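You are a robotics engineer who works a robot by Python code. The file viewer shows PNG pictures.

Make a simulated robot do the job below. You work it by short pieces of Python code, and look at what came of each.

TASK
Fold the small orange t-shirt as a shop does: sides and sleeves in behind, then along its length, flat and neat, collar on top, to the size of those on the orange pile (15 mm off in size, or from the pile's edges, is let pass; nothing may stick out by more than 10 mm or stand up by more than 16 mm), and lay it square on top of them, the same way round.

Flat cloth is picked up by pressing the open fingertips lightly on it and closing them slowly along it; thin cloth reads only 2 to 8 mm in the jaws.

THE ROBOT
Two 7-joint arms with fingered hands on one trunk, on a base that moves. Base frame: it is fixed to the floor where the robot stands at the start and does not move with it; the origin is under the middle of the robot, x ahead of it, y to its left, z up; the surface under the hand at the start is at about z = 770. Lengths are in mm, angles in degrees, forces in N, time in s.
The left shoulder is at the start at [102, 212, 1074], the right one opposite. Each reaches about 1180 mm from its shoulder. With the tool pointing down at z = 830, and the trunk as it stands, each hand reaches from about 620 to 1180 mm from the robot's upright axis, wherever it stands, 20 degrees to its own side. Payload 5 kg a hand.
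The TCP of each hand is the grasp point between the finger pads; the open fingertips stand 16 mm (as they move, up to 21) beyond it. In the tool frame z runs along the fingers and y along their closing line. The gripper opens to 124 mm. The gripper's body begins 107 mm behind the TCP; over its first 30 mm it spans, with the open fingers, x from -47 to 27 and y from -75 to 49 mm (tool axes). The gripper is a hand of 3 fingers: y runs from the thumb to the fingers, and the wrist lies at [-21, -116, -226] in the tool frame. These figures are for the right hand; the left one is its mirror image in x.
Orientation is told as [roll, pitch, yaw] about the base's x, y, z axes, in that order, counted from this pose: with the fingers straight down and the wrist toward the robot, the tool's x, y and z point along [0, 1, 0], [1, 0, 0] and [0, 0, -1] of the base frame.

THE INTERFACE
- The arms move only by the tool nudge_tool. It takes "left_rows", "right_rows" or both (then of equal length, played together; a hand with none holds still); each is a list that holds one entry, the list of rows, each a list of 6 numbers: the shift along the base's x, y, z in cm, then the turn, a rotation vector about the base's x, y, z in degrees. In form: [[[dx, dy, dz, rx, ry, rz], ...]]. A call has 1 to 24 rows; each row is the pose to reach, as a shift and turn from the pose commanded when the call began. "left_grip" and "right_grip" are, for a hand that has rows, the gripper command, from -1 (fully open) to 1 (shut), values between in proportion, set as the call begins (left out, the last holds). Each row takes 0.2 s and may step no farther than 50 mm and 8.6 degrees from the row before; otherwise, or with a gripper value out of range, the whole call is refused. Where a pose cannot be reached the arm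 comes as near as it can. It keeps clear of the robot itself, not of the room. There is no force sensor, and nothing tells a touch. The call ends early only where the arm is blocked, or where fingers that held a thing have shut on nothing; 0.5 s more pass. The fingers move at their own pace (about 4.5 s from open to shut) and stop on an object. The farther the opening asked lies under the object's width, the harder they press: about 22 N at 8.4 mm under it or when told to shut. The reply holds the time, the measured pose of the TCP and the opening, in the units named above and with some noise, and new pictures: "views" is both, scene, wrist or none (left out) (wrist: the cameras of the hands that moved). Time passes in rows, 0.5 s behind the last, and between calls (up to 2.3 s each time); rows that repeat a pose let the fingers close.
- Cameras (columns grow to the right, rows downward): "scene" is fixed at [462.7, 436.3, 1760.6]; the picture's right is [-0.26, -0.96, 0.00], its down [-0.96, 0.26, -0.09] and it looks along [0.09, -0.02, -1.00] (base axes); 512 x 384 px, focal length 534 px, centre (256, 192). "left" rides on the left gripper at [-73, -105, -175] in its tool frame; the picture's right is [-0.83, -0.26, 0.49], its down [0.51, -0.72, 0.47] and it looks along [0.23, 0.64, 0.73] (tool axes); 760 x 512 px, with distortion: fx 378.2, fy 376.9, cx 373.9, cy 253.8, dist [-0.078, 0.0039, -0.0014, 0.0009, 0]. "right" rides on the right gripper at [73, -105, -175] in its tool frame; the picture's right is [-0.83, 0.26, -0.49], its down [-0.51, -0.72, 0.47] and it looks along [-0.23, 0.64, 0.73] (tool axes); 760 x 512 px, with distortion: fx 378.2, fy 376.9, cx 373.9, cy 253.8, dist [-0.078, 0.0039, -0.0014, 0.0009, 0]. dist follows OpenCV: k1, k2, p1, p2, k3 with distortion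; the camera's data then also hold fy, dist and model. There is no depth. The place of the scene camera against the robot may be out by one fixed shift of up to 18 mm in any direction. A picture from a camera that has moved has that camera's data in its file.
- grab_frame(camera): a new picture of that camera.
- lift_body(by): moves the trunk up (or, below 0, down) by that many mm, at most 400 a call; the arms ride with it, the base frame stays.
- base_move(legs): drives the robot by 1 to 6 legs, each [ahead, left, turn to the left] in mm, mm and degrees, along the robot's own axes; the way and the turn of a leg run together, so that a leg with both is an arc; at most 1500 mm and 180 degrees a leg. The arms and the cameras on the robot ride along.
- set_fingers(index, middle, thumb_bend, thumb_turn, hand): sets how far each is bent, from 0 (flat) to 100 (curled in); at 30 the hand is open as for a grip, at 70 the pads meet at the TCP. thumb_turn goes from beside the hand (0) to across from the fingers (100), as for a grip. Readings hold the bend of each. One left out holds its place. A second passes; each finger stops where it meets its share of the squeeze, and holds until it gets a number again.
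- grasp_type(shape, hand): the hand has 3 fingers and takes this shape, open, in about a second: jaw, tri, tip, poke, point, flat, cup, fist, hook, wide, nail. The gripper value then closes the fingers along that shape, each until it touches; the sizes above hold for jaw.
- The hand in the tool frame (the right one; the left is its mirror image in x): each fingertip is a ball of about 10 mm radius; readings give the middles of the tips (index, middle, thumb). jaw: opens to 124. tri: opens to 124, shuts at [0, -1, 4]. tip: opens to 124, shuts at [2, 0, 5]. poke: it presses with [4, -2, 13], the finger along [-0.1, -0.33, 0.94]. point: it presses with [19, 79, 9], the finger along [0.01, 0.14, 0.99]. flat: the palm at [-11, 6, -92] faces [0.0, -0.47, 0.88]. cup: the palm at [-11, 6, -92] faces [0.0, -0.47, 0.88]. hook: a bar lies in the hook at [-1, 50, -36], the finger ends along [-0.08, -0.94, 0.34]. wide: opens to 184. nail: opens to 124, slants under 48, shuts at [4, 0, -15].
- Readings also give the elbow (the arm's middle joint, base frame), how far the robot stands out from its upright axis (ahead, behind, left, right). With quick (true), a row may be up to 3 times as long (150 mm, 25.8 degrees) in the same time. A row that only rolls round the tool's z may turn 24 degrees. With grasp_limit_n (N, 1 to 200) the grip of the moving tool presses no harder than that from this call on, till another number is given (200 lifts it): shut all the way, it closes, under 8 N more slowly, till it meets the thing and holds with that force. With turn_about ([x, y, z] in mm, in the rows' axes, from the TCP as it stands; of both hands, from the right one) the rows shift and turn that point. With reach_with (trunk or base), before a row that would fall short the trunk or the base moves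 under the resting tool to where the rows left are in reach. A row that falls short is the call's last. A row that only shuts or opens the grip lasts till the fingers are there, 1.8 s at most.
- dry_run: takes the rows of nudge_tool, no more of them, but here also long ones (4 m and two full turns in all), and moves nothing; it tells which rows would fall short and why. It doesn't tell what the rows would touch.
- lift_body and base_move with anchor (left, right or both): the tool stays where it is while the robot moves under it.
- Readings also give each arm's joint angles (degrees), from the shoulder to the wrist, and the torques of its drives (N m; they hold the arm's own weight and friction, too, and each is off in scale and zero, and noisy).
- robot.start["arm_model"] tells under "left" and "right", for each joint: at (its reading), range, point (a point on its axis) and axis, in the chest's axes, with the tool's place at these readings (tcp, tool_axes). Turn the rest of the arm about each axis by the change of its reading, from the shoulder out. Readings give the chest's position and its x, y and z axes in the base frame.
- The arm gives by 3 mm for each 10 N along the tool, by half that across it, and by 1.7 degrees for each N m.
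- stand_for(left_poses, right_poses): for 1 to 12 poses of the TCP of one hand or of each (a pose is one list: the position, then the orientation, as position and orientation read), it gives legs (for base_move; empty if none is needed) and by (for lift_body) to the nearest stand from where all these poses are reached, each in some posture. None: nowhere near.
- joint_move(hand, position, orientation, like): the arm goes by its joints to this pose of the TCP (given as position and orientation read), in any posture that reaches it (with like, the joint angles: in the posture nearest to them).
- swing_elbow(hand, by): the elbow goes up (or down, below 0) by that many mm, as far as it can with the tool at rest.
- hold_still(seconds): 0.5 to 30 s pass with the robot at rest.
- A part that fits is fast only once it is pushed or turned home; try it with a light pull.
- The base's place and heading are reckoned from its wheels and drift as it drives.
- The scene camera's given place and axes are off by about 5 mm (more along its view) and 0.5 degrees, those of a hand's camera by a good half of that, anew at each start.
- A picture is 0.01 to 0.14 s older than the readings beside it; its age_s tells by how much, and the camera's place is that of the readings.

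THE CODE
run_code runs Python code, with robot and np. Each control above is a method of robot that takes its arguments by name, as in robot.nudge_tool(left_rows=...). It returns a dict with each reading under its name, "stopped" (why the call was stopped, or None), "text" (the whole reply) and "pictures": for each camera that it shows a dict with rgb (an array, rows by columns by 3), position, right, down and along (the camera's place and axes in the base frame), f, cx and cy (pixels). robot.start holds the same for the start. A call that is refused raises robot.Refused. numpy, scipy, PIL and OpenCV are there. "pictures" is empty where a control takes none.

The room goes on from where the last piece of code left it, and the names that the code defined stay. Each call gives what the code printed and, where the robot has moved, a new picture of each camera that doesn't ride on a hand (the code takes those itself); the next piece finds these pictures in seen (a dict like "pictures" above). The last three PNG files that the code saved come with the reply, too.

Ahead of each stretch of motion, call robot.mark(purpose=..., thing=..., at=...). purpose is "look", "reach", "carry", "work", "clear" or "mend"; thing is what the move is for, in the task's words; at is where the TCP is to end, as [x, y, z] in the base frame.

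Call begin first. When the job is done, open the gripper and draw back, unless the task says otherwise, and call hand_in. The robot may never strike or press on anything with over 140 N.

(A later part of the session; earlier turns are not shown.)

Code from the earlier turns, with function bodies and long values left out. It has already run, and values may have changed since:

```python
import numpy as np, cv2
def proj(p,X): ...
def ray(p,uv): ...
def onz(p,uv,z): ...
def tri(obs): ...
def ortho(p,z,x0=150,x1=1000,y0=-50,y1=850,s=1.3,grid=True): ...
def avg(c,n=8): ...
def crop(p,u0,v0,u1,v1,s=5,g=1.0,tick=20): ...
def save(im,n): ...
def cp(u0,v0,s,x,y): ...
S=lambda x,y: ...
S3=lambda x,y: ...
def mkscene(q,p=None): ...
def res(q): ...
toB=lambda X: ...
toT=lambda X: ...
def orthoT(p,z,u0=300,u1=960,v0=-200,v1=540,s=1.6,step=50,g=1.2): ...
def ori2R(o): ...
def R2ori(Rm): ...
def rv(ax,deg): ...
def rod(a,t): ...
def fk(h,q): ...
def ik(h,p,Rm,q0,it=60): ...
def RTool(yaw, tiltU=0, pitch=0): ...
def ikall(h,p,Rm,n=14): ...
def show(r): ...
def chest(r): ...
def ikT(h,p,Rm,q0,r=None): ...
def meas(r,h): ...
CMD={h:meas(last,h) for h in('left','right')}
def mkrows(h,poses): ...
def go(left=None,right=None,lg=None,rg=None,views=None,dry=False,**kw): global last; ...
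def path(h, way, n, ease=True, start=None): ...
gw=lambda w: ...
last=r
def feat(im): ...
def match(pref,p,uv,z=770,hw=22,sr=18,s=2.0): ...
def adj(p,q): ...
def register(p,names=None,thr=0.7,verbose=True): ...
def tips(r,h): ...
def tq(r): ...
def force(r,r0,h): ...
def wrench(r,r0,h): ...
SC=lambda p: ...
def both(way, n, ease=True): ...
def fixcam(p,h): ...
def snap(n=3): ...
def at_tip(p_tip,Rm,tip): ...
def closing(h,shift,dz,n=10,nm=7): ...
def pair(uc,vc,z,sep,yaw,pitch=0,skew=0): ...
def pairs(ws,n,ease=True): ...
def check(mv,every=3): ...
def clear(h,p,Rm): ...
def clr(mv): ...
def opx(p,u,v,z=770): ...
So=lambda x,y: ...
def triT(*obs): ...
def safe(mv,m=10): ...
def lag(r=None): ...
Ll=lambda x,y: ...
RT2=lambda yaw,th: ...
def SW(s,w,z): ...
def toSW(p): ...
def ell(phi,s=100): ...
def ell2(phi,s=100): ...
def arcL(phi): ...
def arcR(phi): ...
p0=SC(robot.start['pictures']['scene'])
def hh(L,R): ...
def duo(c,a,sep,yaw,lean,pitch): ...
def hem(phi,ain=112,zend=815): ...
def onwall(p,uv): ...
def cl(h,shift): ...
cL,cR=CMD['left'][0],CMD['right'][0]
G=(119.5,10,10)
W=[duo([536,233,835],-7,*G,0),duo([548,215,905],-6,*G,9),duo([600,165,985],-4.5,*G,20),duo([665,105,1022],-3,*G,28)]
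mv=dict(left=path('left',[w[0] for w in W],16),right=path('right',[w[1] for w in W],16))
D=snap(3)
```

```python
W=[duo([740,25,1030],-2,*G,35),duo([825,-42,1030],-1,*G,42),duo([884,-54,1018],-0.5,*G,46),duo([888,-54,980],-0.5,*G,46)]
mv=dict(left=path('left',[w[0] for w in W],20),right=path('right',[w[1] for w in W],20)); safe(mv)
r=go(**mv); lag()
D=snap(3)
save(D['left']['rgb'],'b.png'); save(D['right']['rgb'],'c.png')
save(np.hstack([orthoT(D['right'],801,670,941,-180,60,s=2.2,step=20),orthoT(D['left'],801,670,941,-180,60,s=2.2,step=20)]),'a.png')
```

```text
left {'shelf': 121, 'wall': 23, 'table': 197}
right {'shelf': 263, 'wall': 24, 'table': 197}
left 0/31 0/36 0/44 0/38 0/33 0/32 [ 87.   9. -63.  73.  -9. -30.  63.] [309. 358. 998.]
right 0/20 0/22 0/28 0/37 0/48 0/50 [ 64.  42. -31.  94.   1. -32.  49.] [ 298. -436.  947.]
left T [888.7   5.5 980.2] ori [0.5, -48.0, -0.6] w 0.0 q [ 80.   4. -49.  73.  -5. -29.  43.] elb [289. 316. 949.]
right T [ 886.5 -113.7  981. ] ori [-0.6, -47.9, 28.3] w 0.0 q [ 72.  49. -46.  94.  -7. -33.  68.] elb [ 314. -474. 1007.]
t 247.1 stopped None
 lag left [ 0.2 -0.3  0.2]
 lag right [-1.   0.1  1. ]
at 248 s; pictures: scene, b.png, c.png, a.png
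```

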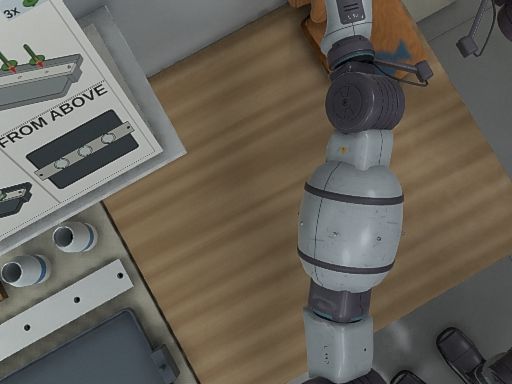

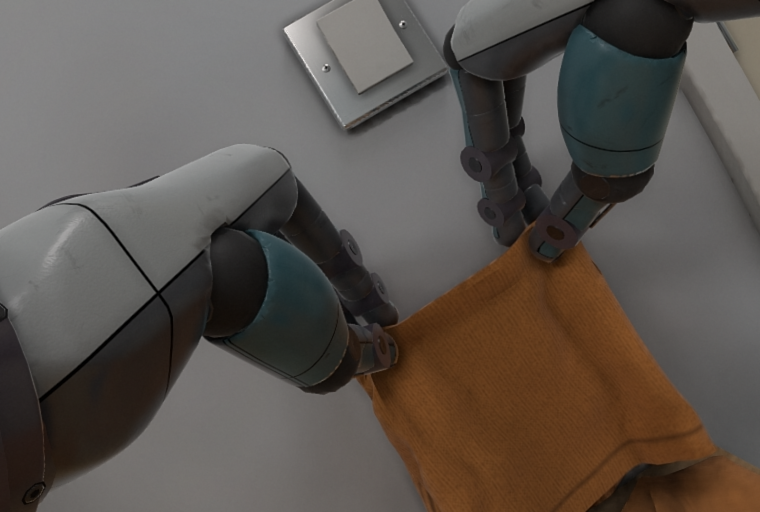

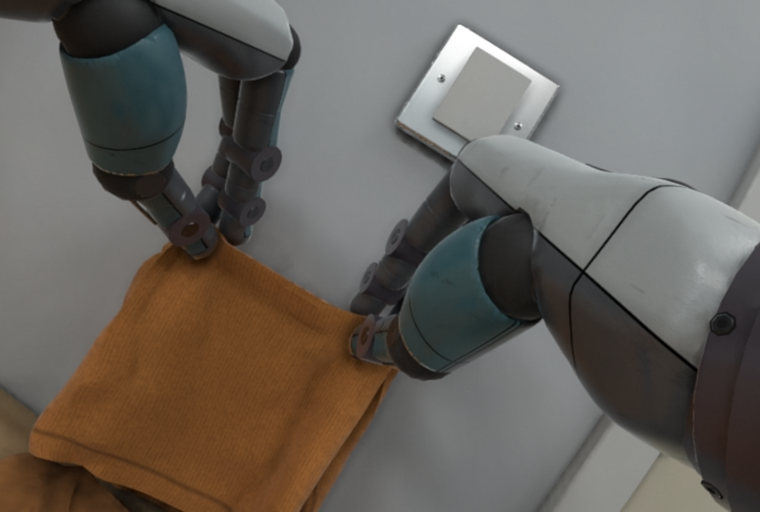

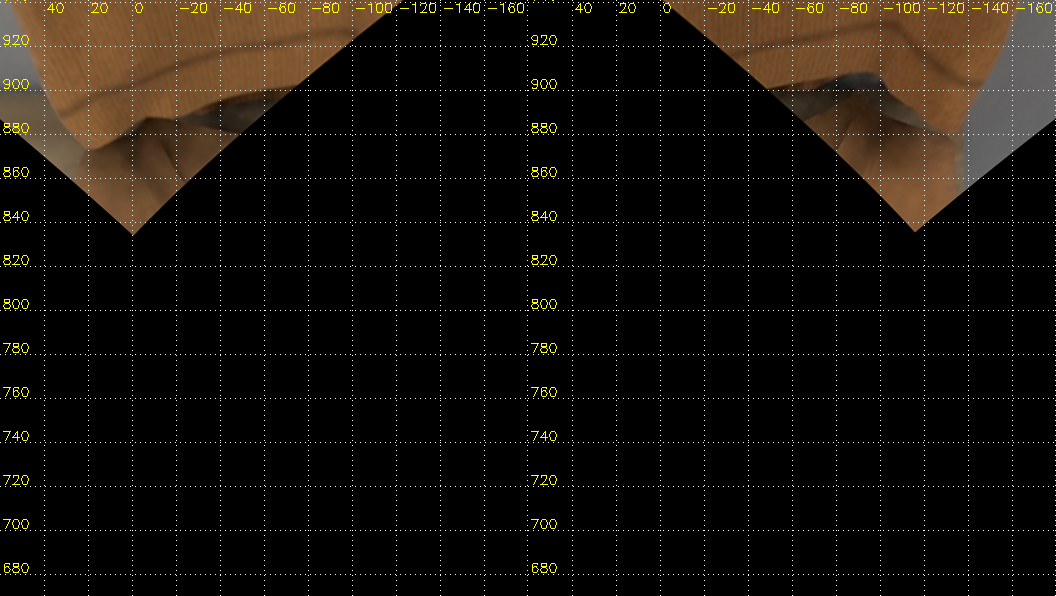

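```python
W=[duo([868,-54,968],-0.5,*G,46),duo([838,-54,946],-0.5,*G,46),duo([798,-54,910],-0.5,*G,47),duo([758,-54,870],-0.5,*G,48),duo([720,-54,834],-0.5,*G,48)]
mv=dict(left=path('left',[w[0] for w in W],16),right=path('right',[w[1] for w in W],16)); safe(mv)
robot.mark(purpose='carry',thing='folded small orange t-shirt, onto the orange pile',at=list(map(float,toB([705,5,826]))))
r=go(**mv); lag()
D=snap(3)
save(D['left']['rgb'],'b.png'); save(D['right']['rgb'],'c.png')
save(orthoT(D['scene'],820,640,941,-190,70,s=3.5,step=20),'a.png')
```

```text
left {'shelf': 178, 'wall': 30, 'table': 48}
right {'shelf': 394, 'wall': 31, 'table': 48}
left 0/31 0/35 0/37 0/38 0/39 [ 62.  16. -57.  94. -33. -32.  66.] [157. 381. 848.]
right 0/49 0/44 0/39 0/36 0/35 [ 32.  33. -14. 109. -21. -26.  52.] [ 112. -423.  825.]
left T [720.9   6.6 836.5] ori [1.3, -50.1, -0.8] w 0.0 q [ 53.   9. -44.  94. -25. -27.  46.] elb [120. 320. 808.]
right T [ 718.5 -114.6  835.5] ori [-1.4, -49.9, 29.1] w 0.0 q [ 42.  50. -35. 109. -37. -36.  86.] elb [ 175. -509.  919.]
t 252.2 stopped None
 lag left [0.4 0.9 2.5]
 lag right [-1.  -0.9  1.5]
at 252 s; pictures: scene, b.png, c.png, a.png
```

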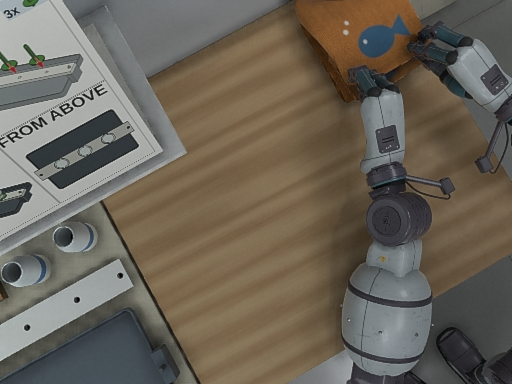

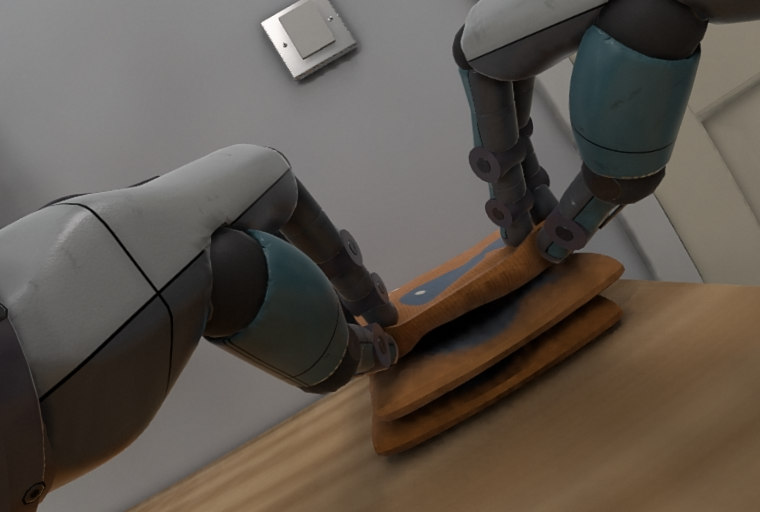

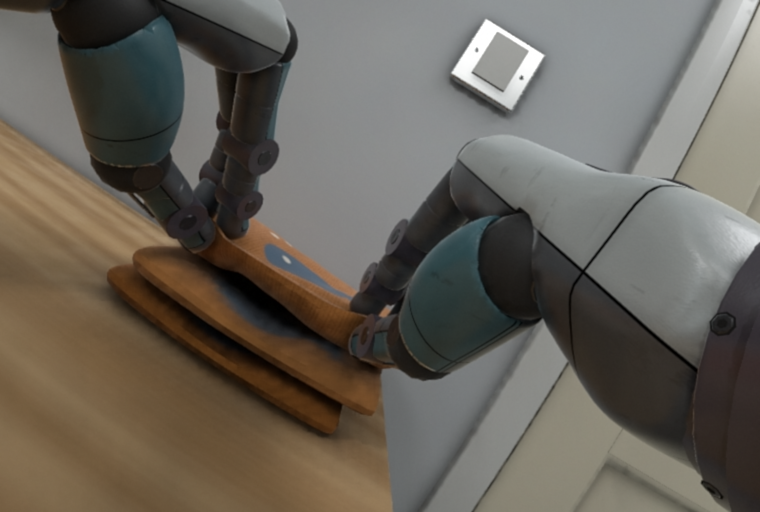

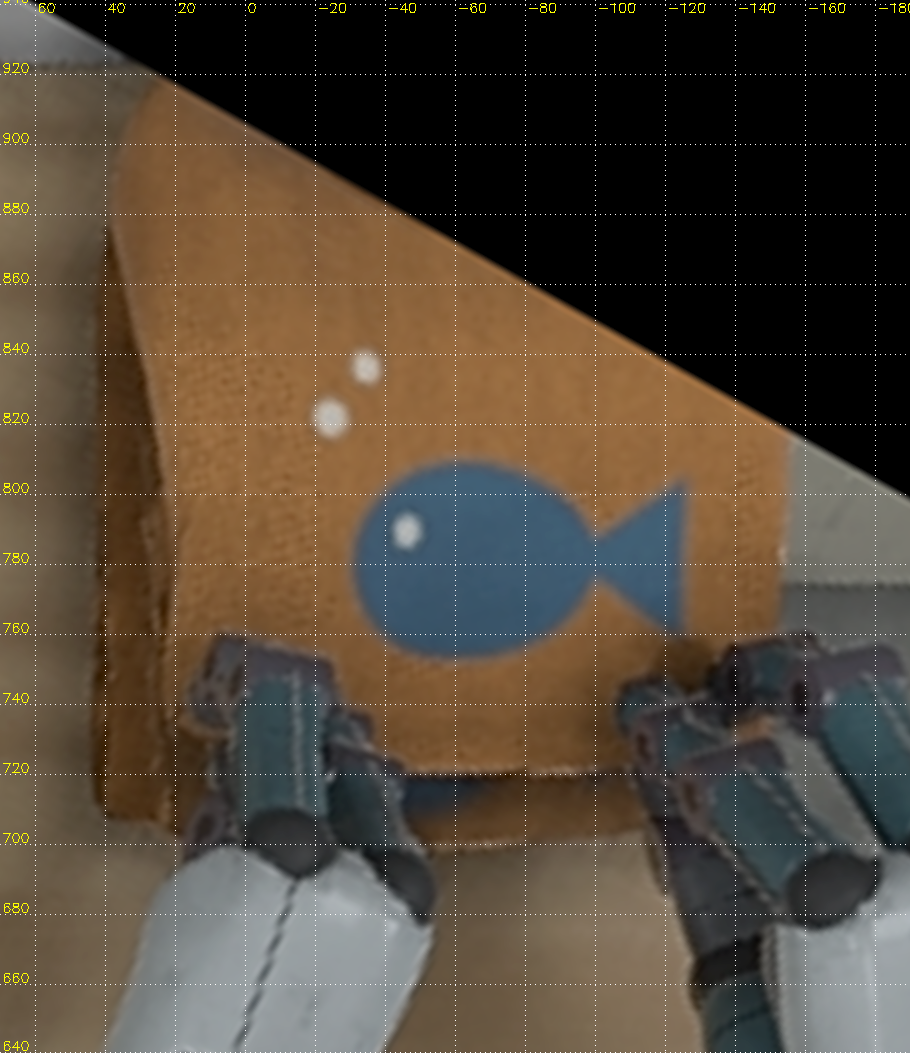

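```python
save(orthoT(p0,775,310,860,-80,520,s=1.8),'a.png')
save(crop(D['left'],340,190,640,470,s=3.6,g=1.6),'b.png'); save(crop(D['right'],100,190,400,450,s=3.6,g=1.6),'c.png')
print(tq(last) if True else '')
print(toT(D['left']['position']),toT(D['right']['position']))
```

```text
left [23.91, -9.62, 1.65, 11.65, -0.27, 0.21, 0.06] [68.0, 71.0, 70.0, 100.0] [[-9.5, 7.2, 6.3], [15.3, 6.1, 5.4], [0.7, -12.2, 4.1]]
  right [25.16, 15.62, 15.87, 13.06, -0.88, -0.04, 0.16] [69.0, 70.0, 70.0, 100.0] [[9.2, 7.0, 5.5], [-15.1, 6.2, 5.5], [0.6, -13.0, 3.7]]
None
[508.2 -16.1 865.5] [505.5 -92.2 861. ]
at 252 s; pictures: a.png, b.png, c.png
```

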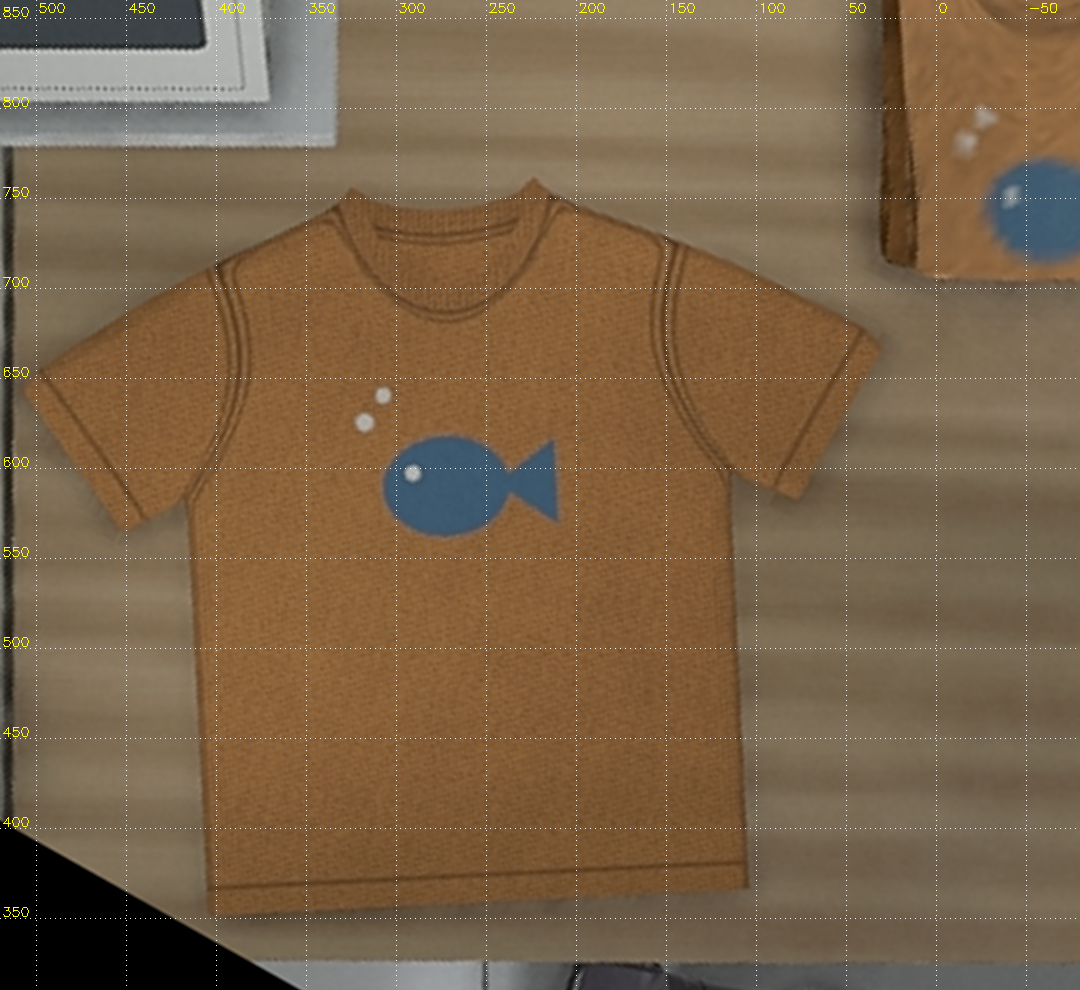

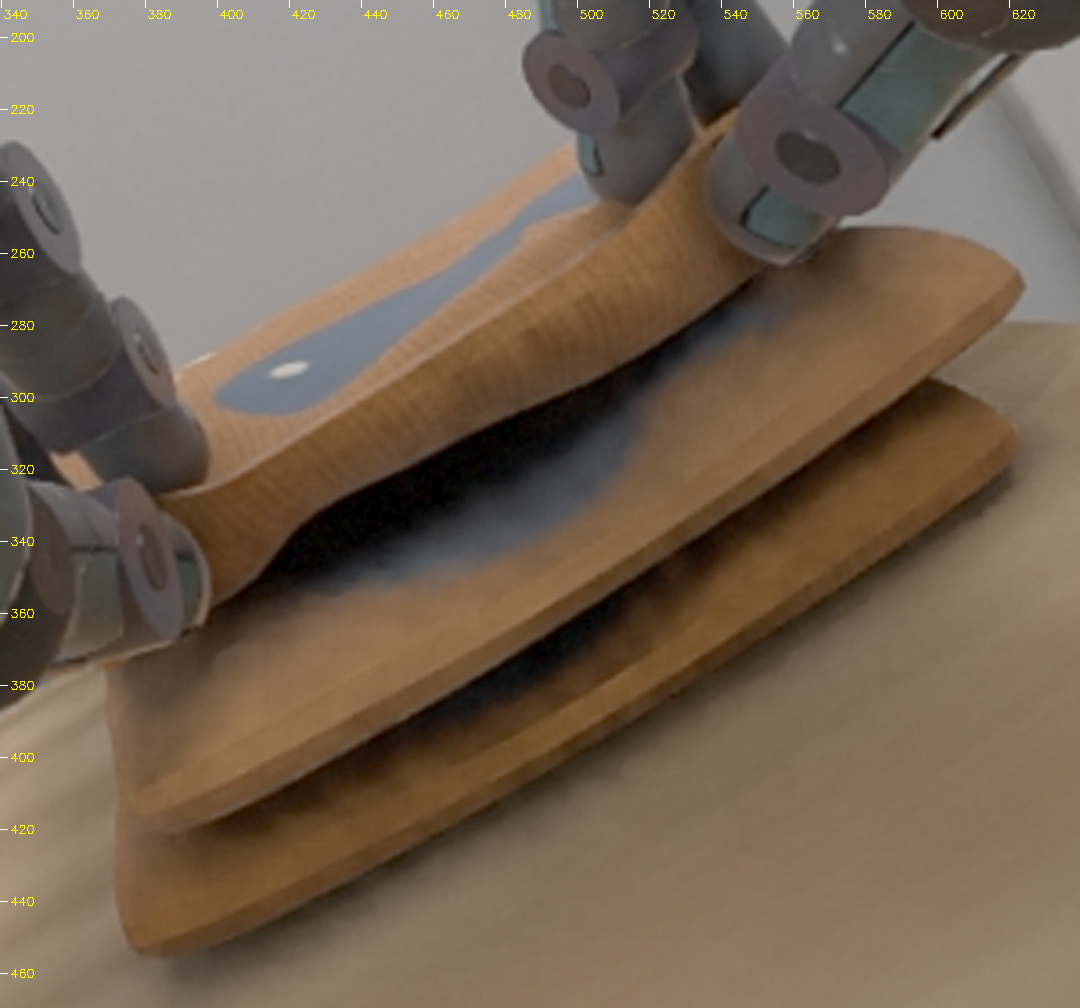

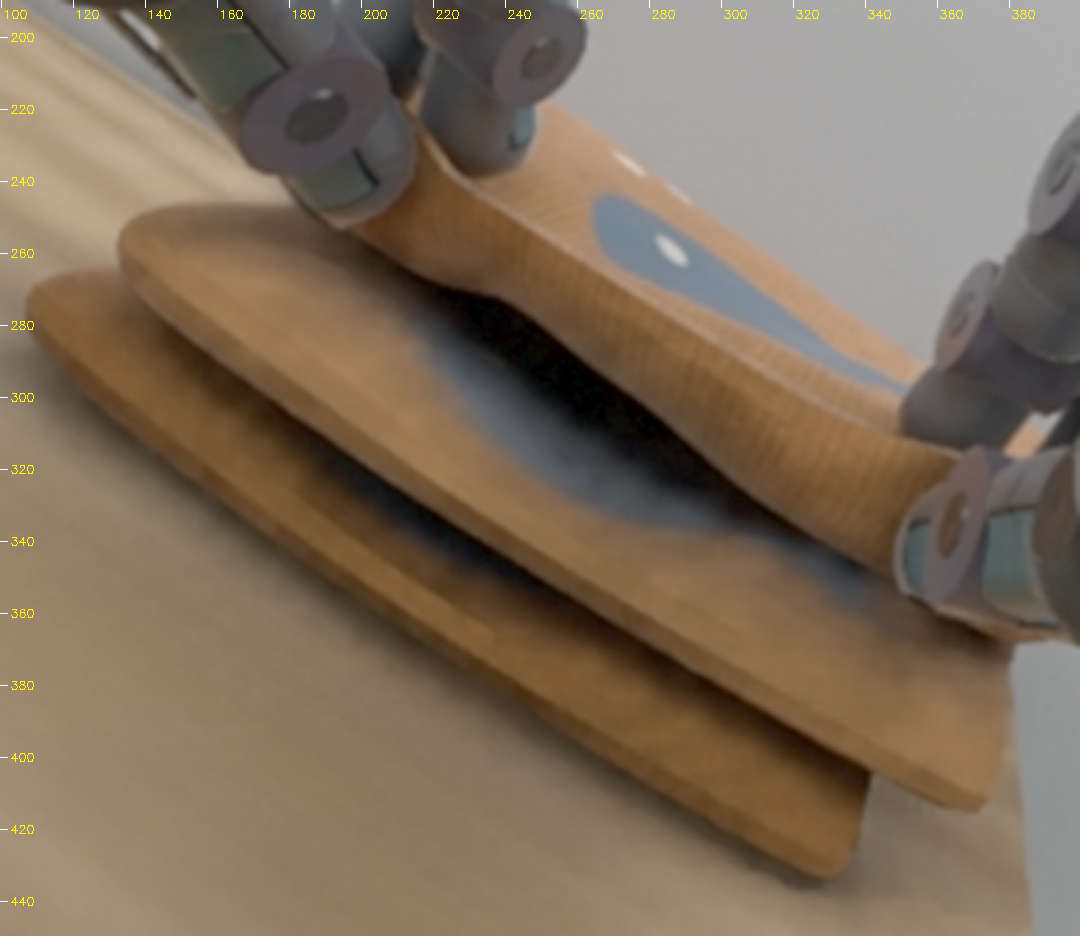

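```python
A1=[duo([720+du,-54,834+dz],-0.5,*G,pt) for du,dz,pt in((0,3,48),(-1,7,47),(-3,11,45),(-6,14,42),(-9,17,38))]
W=[duo([708,-54,862],-0.5,*G,24),duo([726,-54,878],-0.5,*G,6)]
mv=dict(left=[a[0] for a in A1]+path('left',[w[0] for w in W],8,start=A1[-1][0]),right=[a[1] for a in A1]+path('right',[w[1] for w in W],8,start=A1[-1][1])); safe(mv)
robot.mark(purpose='mend',thing='fold edge of the folded small orange t-shirt',at=list(map(float,toB(W[-1][0][0]))))
r=go(**mv,lg=gw(27),rg=gw(27)); lag()
D=snap(3)
save(D['left']['rgb'],'b.png'); save(D['right']['rgb'],'c.png')
save(np.hstack([orthoT(D['left'],828,670,951,-190,70,s=2.4,step=20,g=1.4),orthoT(D['right'],828,670,951,-190,70,s=2.4,step=20,g=1.4)]),'a.png')
```

```text
left {'shelf': 201, 'wall': 151, 'table': 51}
right {'shelf': 410, 'wall': 152, 'table': 51}
left 0/35 0/40 0/41 0/39 [ 90.  16. -69.  88.  36. -61.  49.] [ 297.  413. 1019.]
right 0/35 0/31 0/31 0/38 [ 71.  56. -47. 106.  40. -59.  50.] [ 288. -515. 1033.]
left T [726.6   5.3 878.2] ori [-8.9, -8.9, 4.2] w 28.6 q [ 77.   9. -50.  88.  27. -69.  34.] elb [266. 351. 933.]
right T [ 724.7 -115.3  879.1] ori [8.8, -8.9, 23.8] w 27.3 q [ 74.  57. -51. 106.  40. -57.  52.] elb [ 292. -523. 1048.]
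t 255.4 stopped None
 lag left [ 0.  -0.5  0.2]
 lag right [-0.8 -1.6  1.1]
at 255 s; pictures: scene, b.png, c.png, a.png
```

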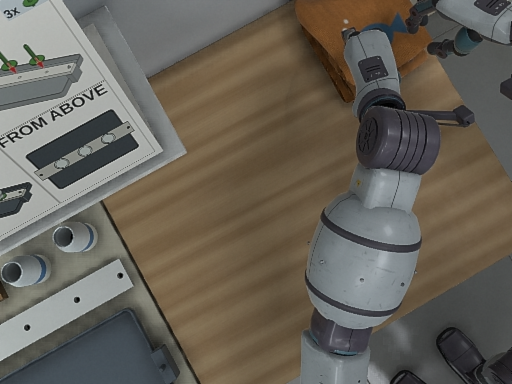

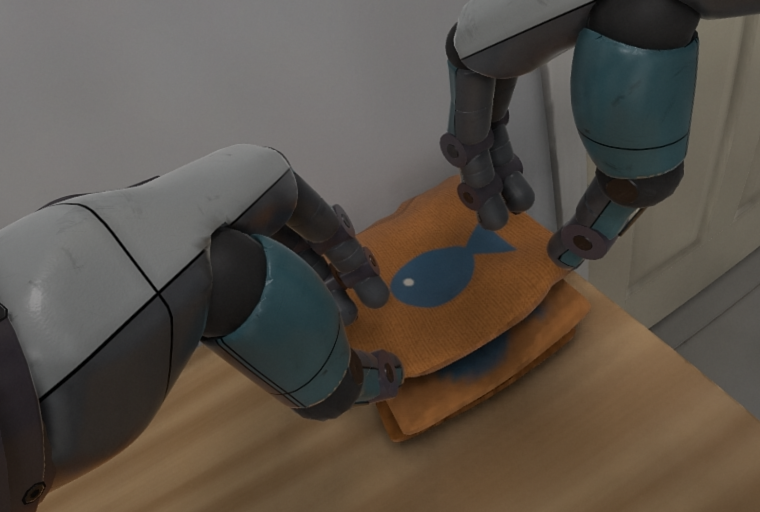

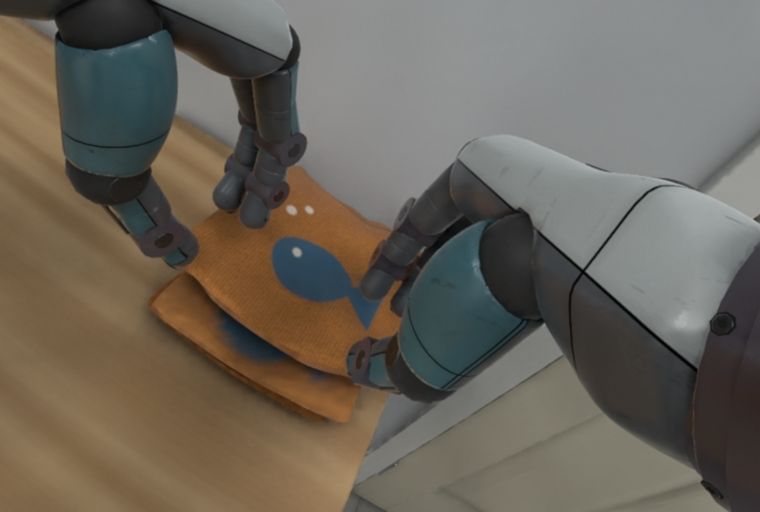

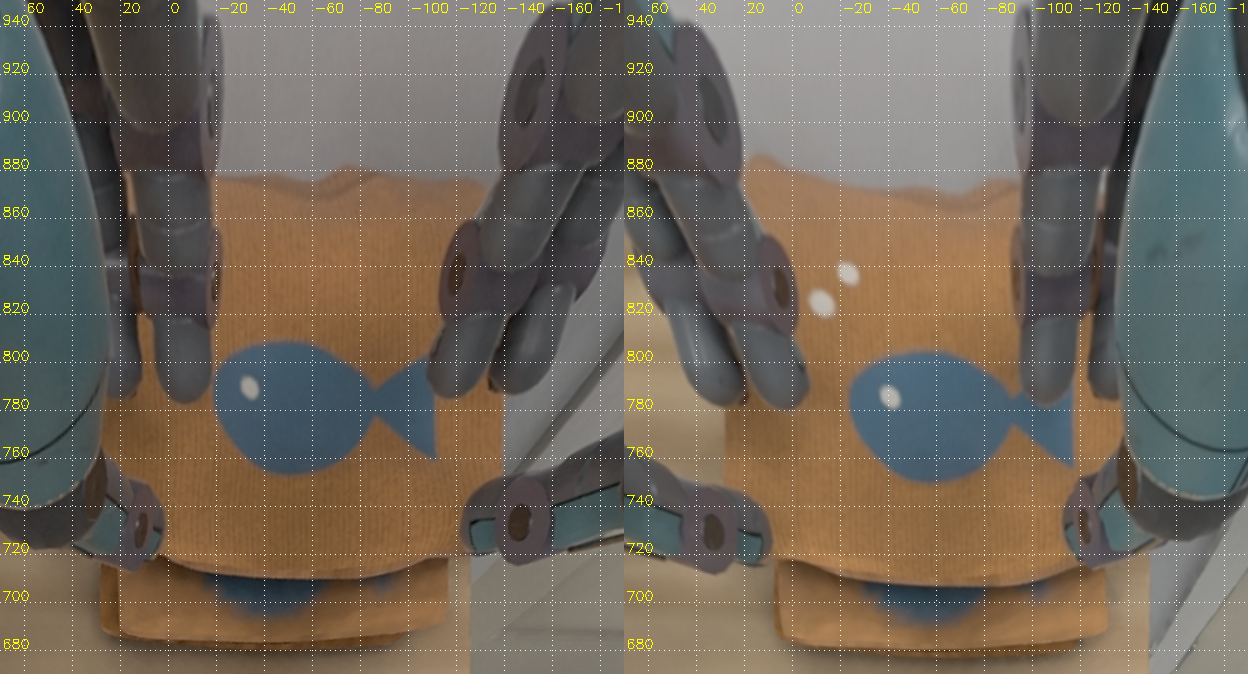

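```python
G2=(113,10,10)
L,R=duo([735.5,-59,829],-1,*G2,9); print(hh(L,R))
mv=dict(left=path('left',[(L[0]+[0,0,20],L[1]),L],7),right=path('right',[(R[0]+[0,0,20],R[1]),(R[0]-[0,0,1.5],R[1])],7)); safe(mv)
robot.mark(purpose='mend',thing='fold edge of the folded small orange t-shirt',at=list(map(float,toB(L[0]))))
r=go(**mv,lg=gw(35),rg=gw(35)); lag()
D=snap(2)
save(crop(D['left'],300,150,660,460,s=3,g=1.5),'a.png'); save(crop(D['right'],100,150,460,460,s=3,g=1.5),'b.png')
for h in('left','right'):
    p,Rm=meas(last,h); print(h,[(p+Rm@np.array(t)).round(1) for t in last[h+'_fingertips']])
```

```text
(21, 7, 7)
left {'shelf': 202, 'wall': 145, 'table': 89}
right {'shelf': 410, 'wall': 147, 'table': 87}
left 0/37 0/38 0/38 [ 85.  15. -68.  85.  29. -56.  48.] [283. 396. 982.]
right 0/38 0/40 0/40 [ 69.  55. -51. 104.  33. -52.  54.] [ 282. -514. 1020.]
left T [736.5  -2.8 830.3] ori [-8.3, -11.8, 3.7] w 35.6 q [ 74.   9. -52.  85.  23. -61.  34.] elb [252. 345. 915.]
right T [ 733.8 -116.1  828.5] ori [8.4, -11.8, 23.5] w 34.3 q [ 69.  56. -51. 104.  33. -52.  55.] elb [ 282. -516. 1023.]
t 258.2 stopped None
 lag left [-0.  -0.3  1.3]
 lag right [-0.7 -0.6  1. ]
left [array([760.8, -18.1, 832.1]), array([766.6,   6.8, 828.4]), array([710.5,   2.1, 821.6])]
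right [array([ 759. , -103.6,  830. ]), array([ 763.6, -125.5,  827.4]), array([ 707.1, -120.1,  819.9])]
at 258 s; pictures: scene, a.png, b.png
```

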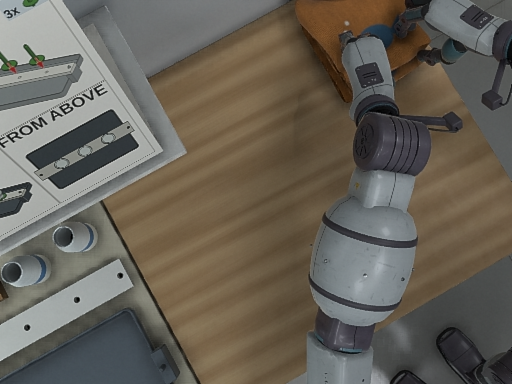

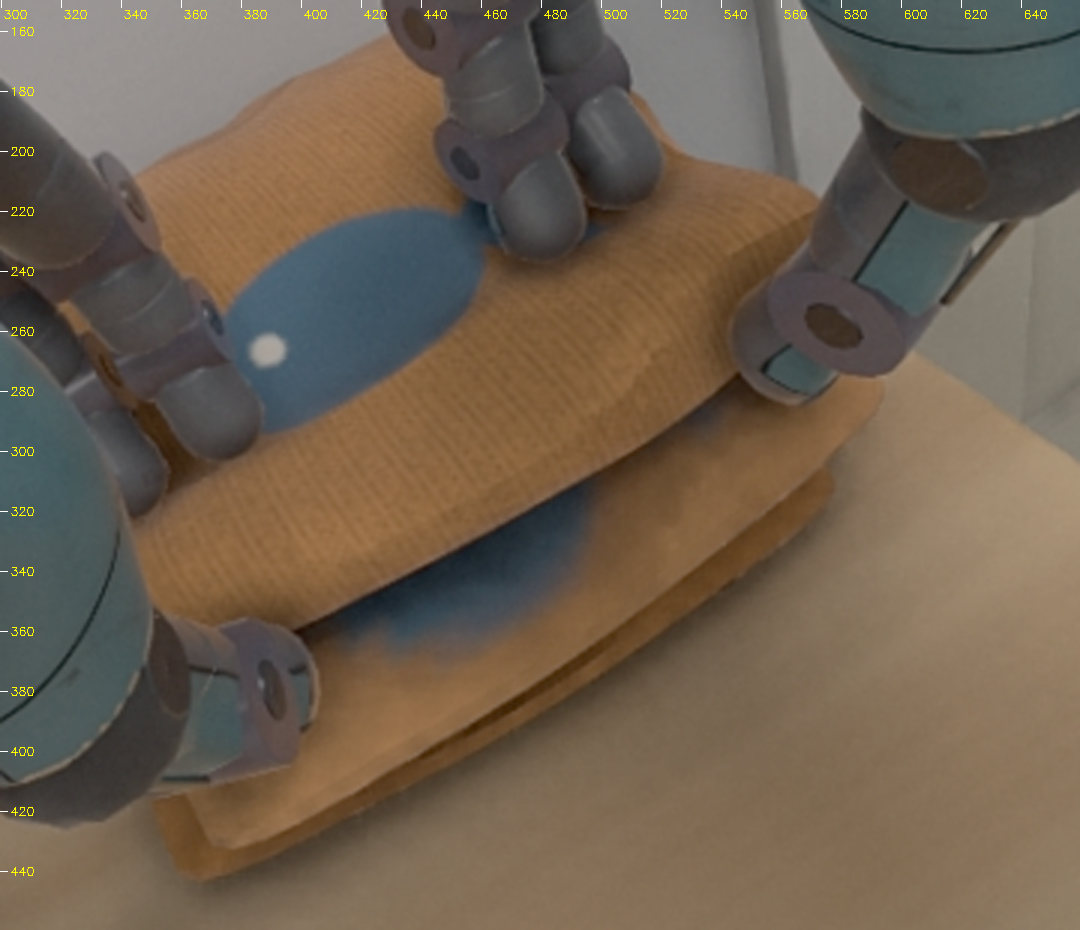

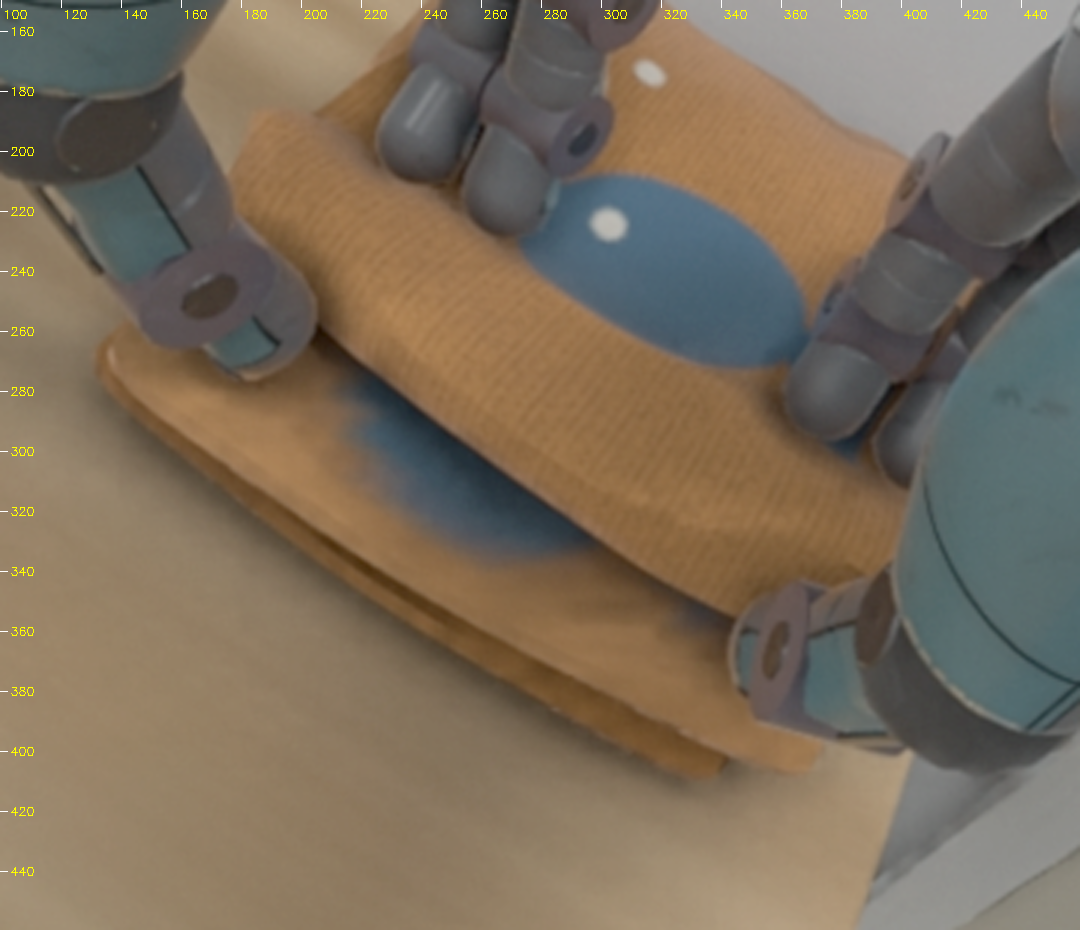

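```python
L,R=duo([735.5,-59,831],-1,*G2,2.5); R=(R[0]-[0,0,1.5],R[1])
r=go(left=path('left',[L],2),right=path('right',[R],2))
def cl2(h,shift,dz):
    rows=closing(h,shift,0,n=10,nm=7)
    return [(p+[0,0,dz*min(1,(i+1)/7)],Rm) for i,(p,Rm) in enumerate(rows)]
r=go(left=cl2('left',15,1.5),right=cl2('right',15,1.5),lg=1,rg=1); lag()
D=snap(2)
save(crop(D['left'],300,150,660,460,s=3,g=1.5),'a.png'); save(crop(D['right'],100,150,460,460,s=3,g=1.5),'b.png')
print(last['left_fingertips'],last['right_fingertips'])
```

```text
left T [736.9  -2.8 832.5] ori [-9.4, -5.7, 4.0] w 36.7 q [ 77.   7. -52.  82.  29. -66.  33.] elb [269. 335. 930.]
right T [ 733.3 -115.6  830.8] ori [9.4, -5.6, 23.3] w 36.1 q [ 72.  55. -52. 101.  42. -56.  50.] elb [ 295. -508. 1030.]
t 260.4 stopped None
left T [751.1  -5.2 835.2] ori [-9.4, -5.6, 3.9] w 0.0 q [ 78.   6. -51.  79.  29. -65.  32.] elb [278. 327. 938.]
right T [ 748.6 -113.7  833.1] ori [9.4, -5.6, 23.3] w 0.0 q [ 74.  54. -53.  99.  42. -56.  49.] elb [ 305. -501. 1032.]
t 263.0 stopped None
 lag left [-0.1  0.1  2.7]
 lag right [-0.8 -0.4  2.1]
[[-9.1, 4.4, 5.1], [15.4, 6.6, 6.1], [0.6, -15.3, 5.1]] [[8.6, 6.8, 6.1], [-15.4, 6.2, 5.5], [0.9, -16.5, 5.3]]
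at 263 s; pictures: scene, a.png, b.png
```

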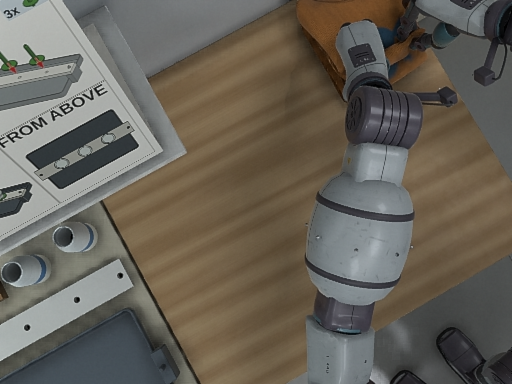

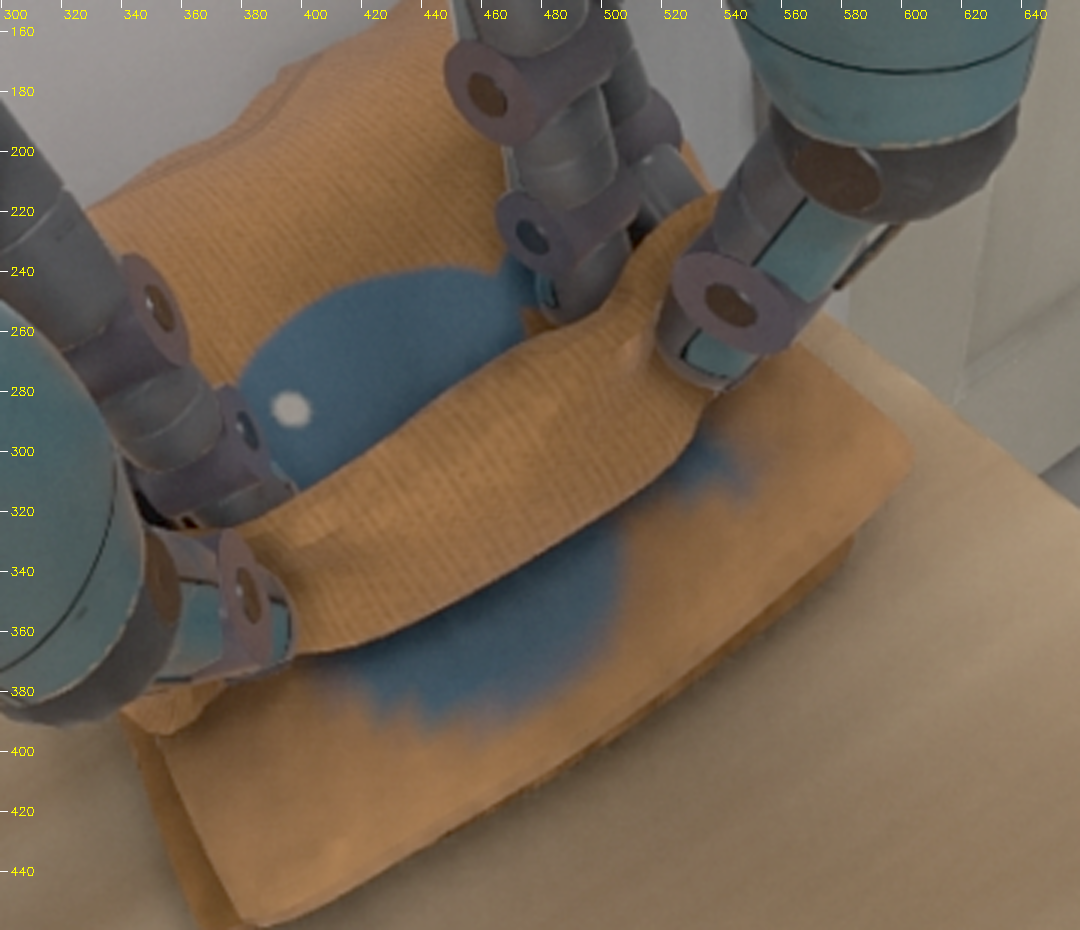

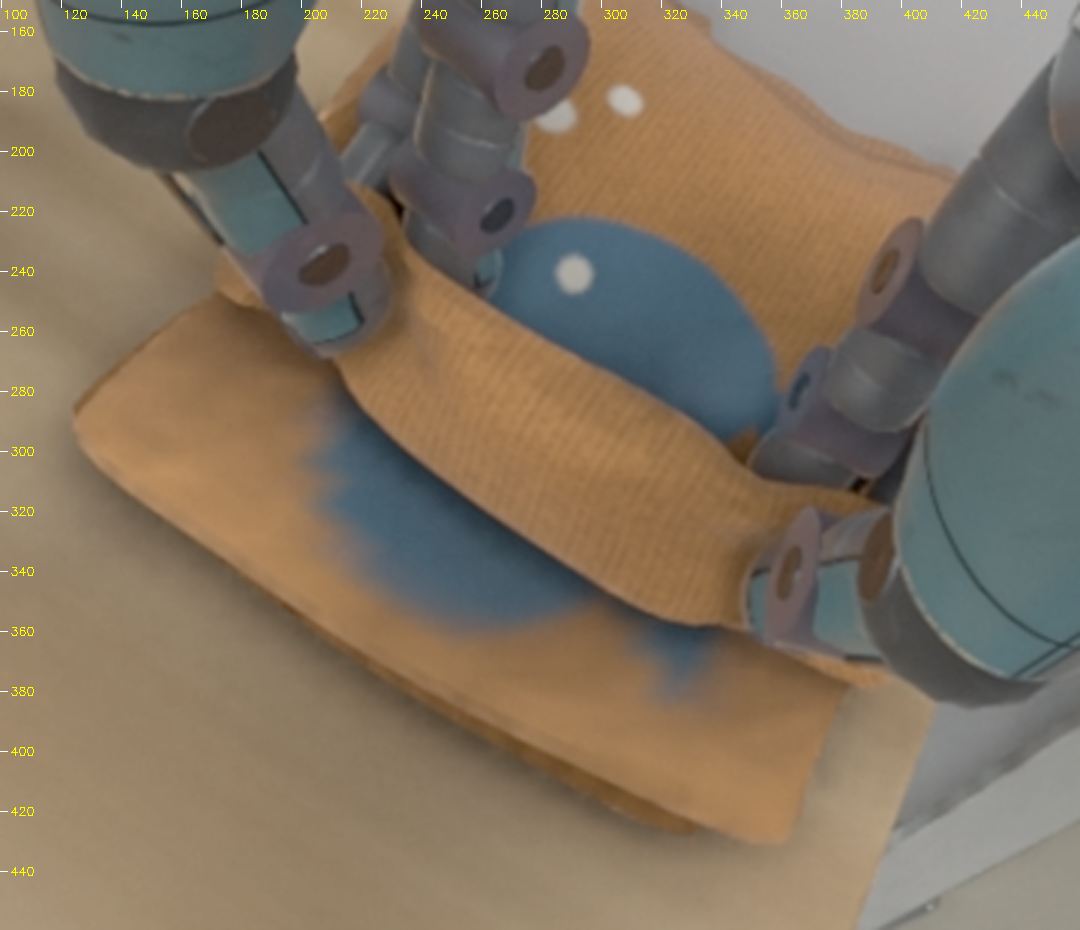

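```python
G3=(108.5,10,10)
W=[duo([744,-59,845],-1,*G3,10),duo([716,-56,846],-1,*G3,22)]
mv=dict(left=path('left',[w[0] for w in W],8),right=path('right',[(w[1][0]-[0,0,1.5],w[1][1]) for w in W],8)); safe(mv); print(hh(*W[-1]))
robot.mark(purpose='work',thing='top half of the folded small orange t-shirt',at=list(map(float,toB(W[-1][0][0]))))
r=go(**mv); lag()
D=snap(3)
save(crop(D['left'],300,130,660,460,s=3,g=1.5),'b.png'); save(crop(D['right'],100,130,460,460,s=3,g=1.5),'c.png')
save(np.hstack([orthoT(D['left'],828,670,951,-190,70,s=2.4,step=20,g=1.4),orthoT(D['scene'],828,670,951,-190,70,s=2.4,step=20,g=1.4)]),'a.png')
```

```text
left {'shelf': 197, 'wall': 125, 'table': 93}
right {'shelf': 403, 'wall': 127, 'table': 91}
left 0/34 0/39 0/40 [ 77.  17. -64.  94.  11. -52.  51.] [240. 408. 934.]
right 0/44 0/37 0/33 [ 57.  55. -42. 111.  13. -49.  61.] [ 238. -522.  982.]
(16, 7, 7)
left T [717.3  -2.4 846.1] ori [-6.1, -24.5, 2.9] w 0.0 q [ 69.  12. -52.  94.  10. -54.  39.] elb [212. 364. 882.]
right T [ 714.4 -110.7  845.9] ori [5.9, -24.4, 24.2] w 0.0 q [ 62.  58. -49. 112.  12. -48.  66.] elb [ 250. -534. 1010.]
t 265.4 stopped None
 lag left [ 0.3 -0.6  0.1]
 lag right [-0.6 -0.5  1.4]
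at 266 s; pictures: scene, b.png, c.png, a.png
```

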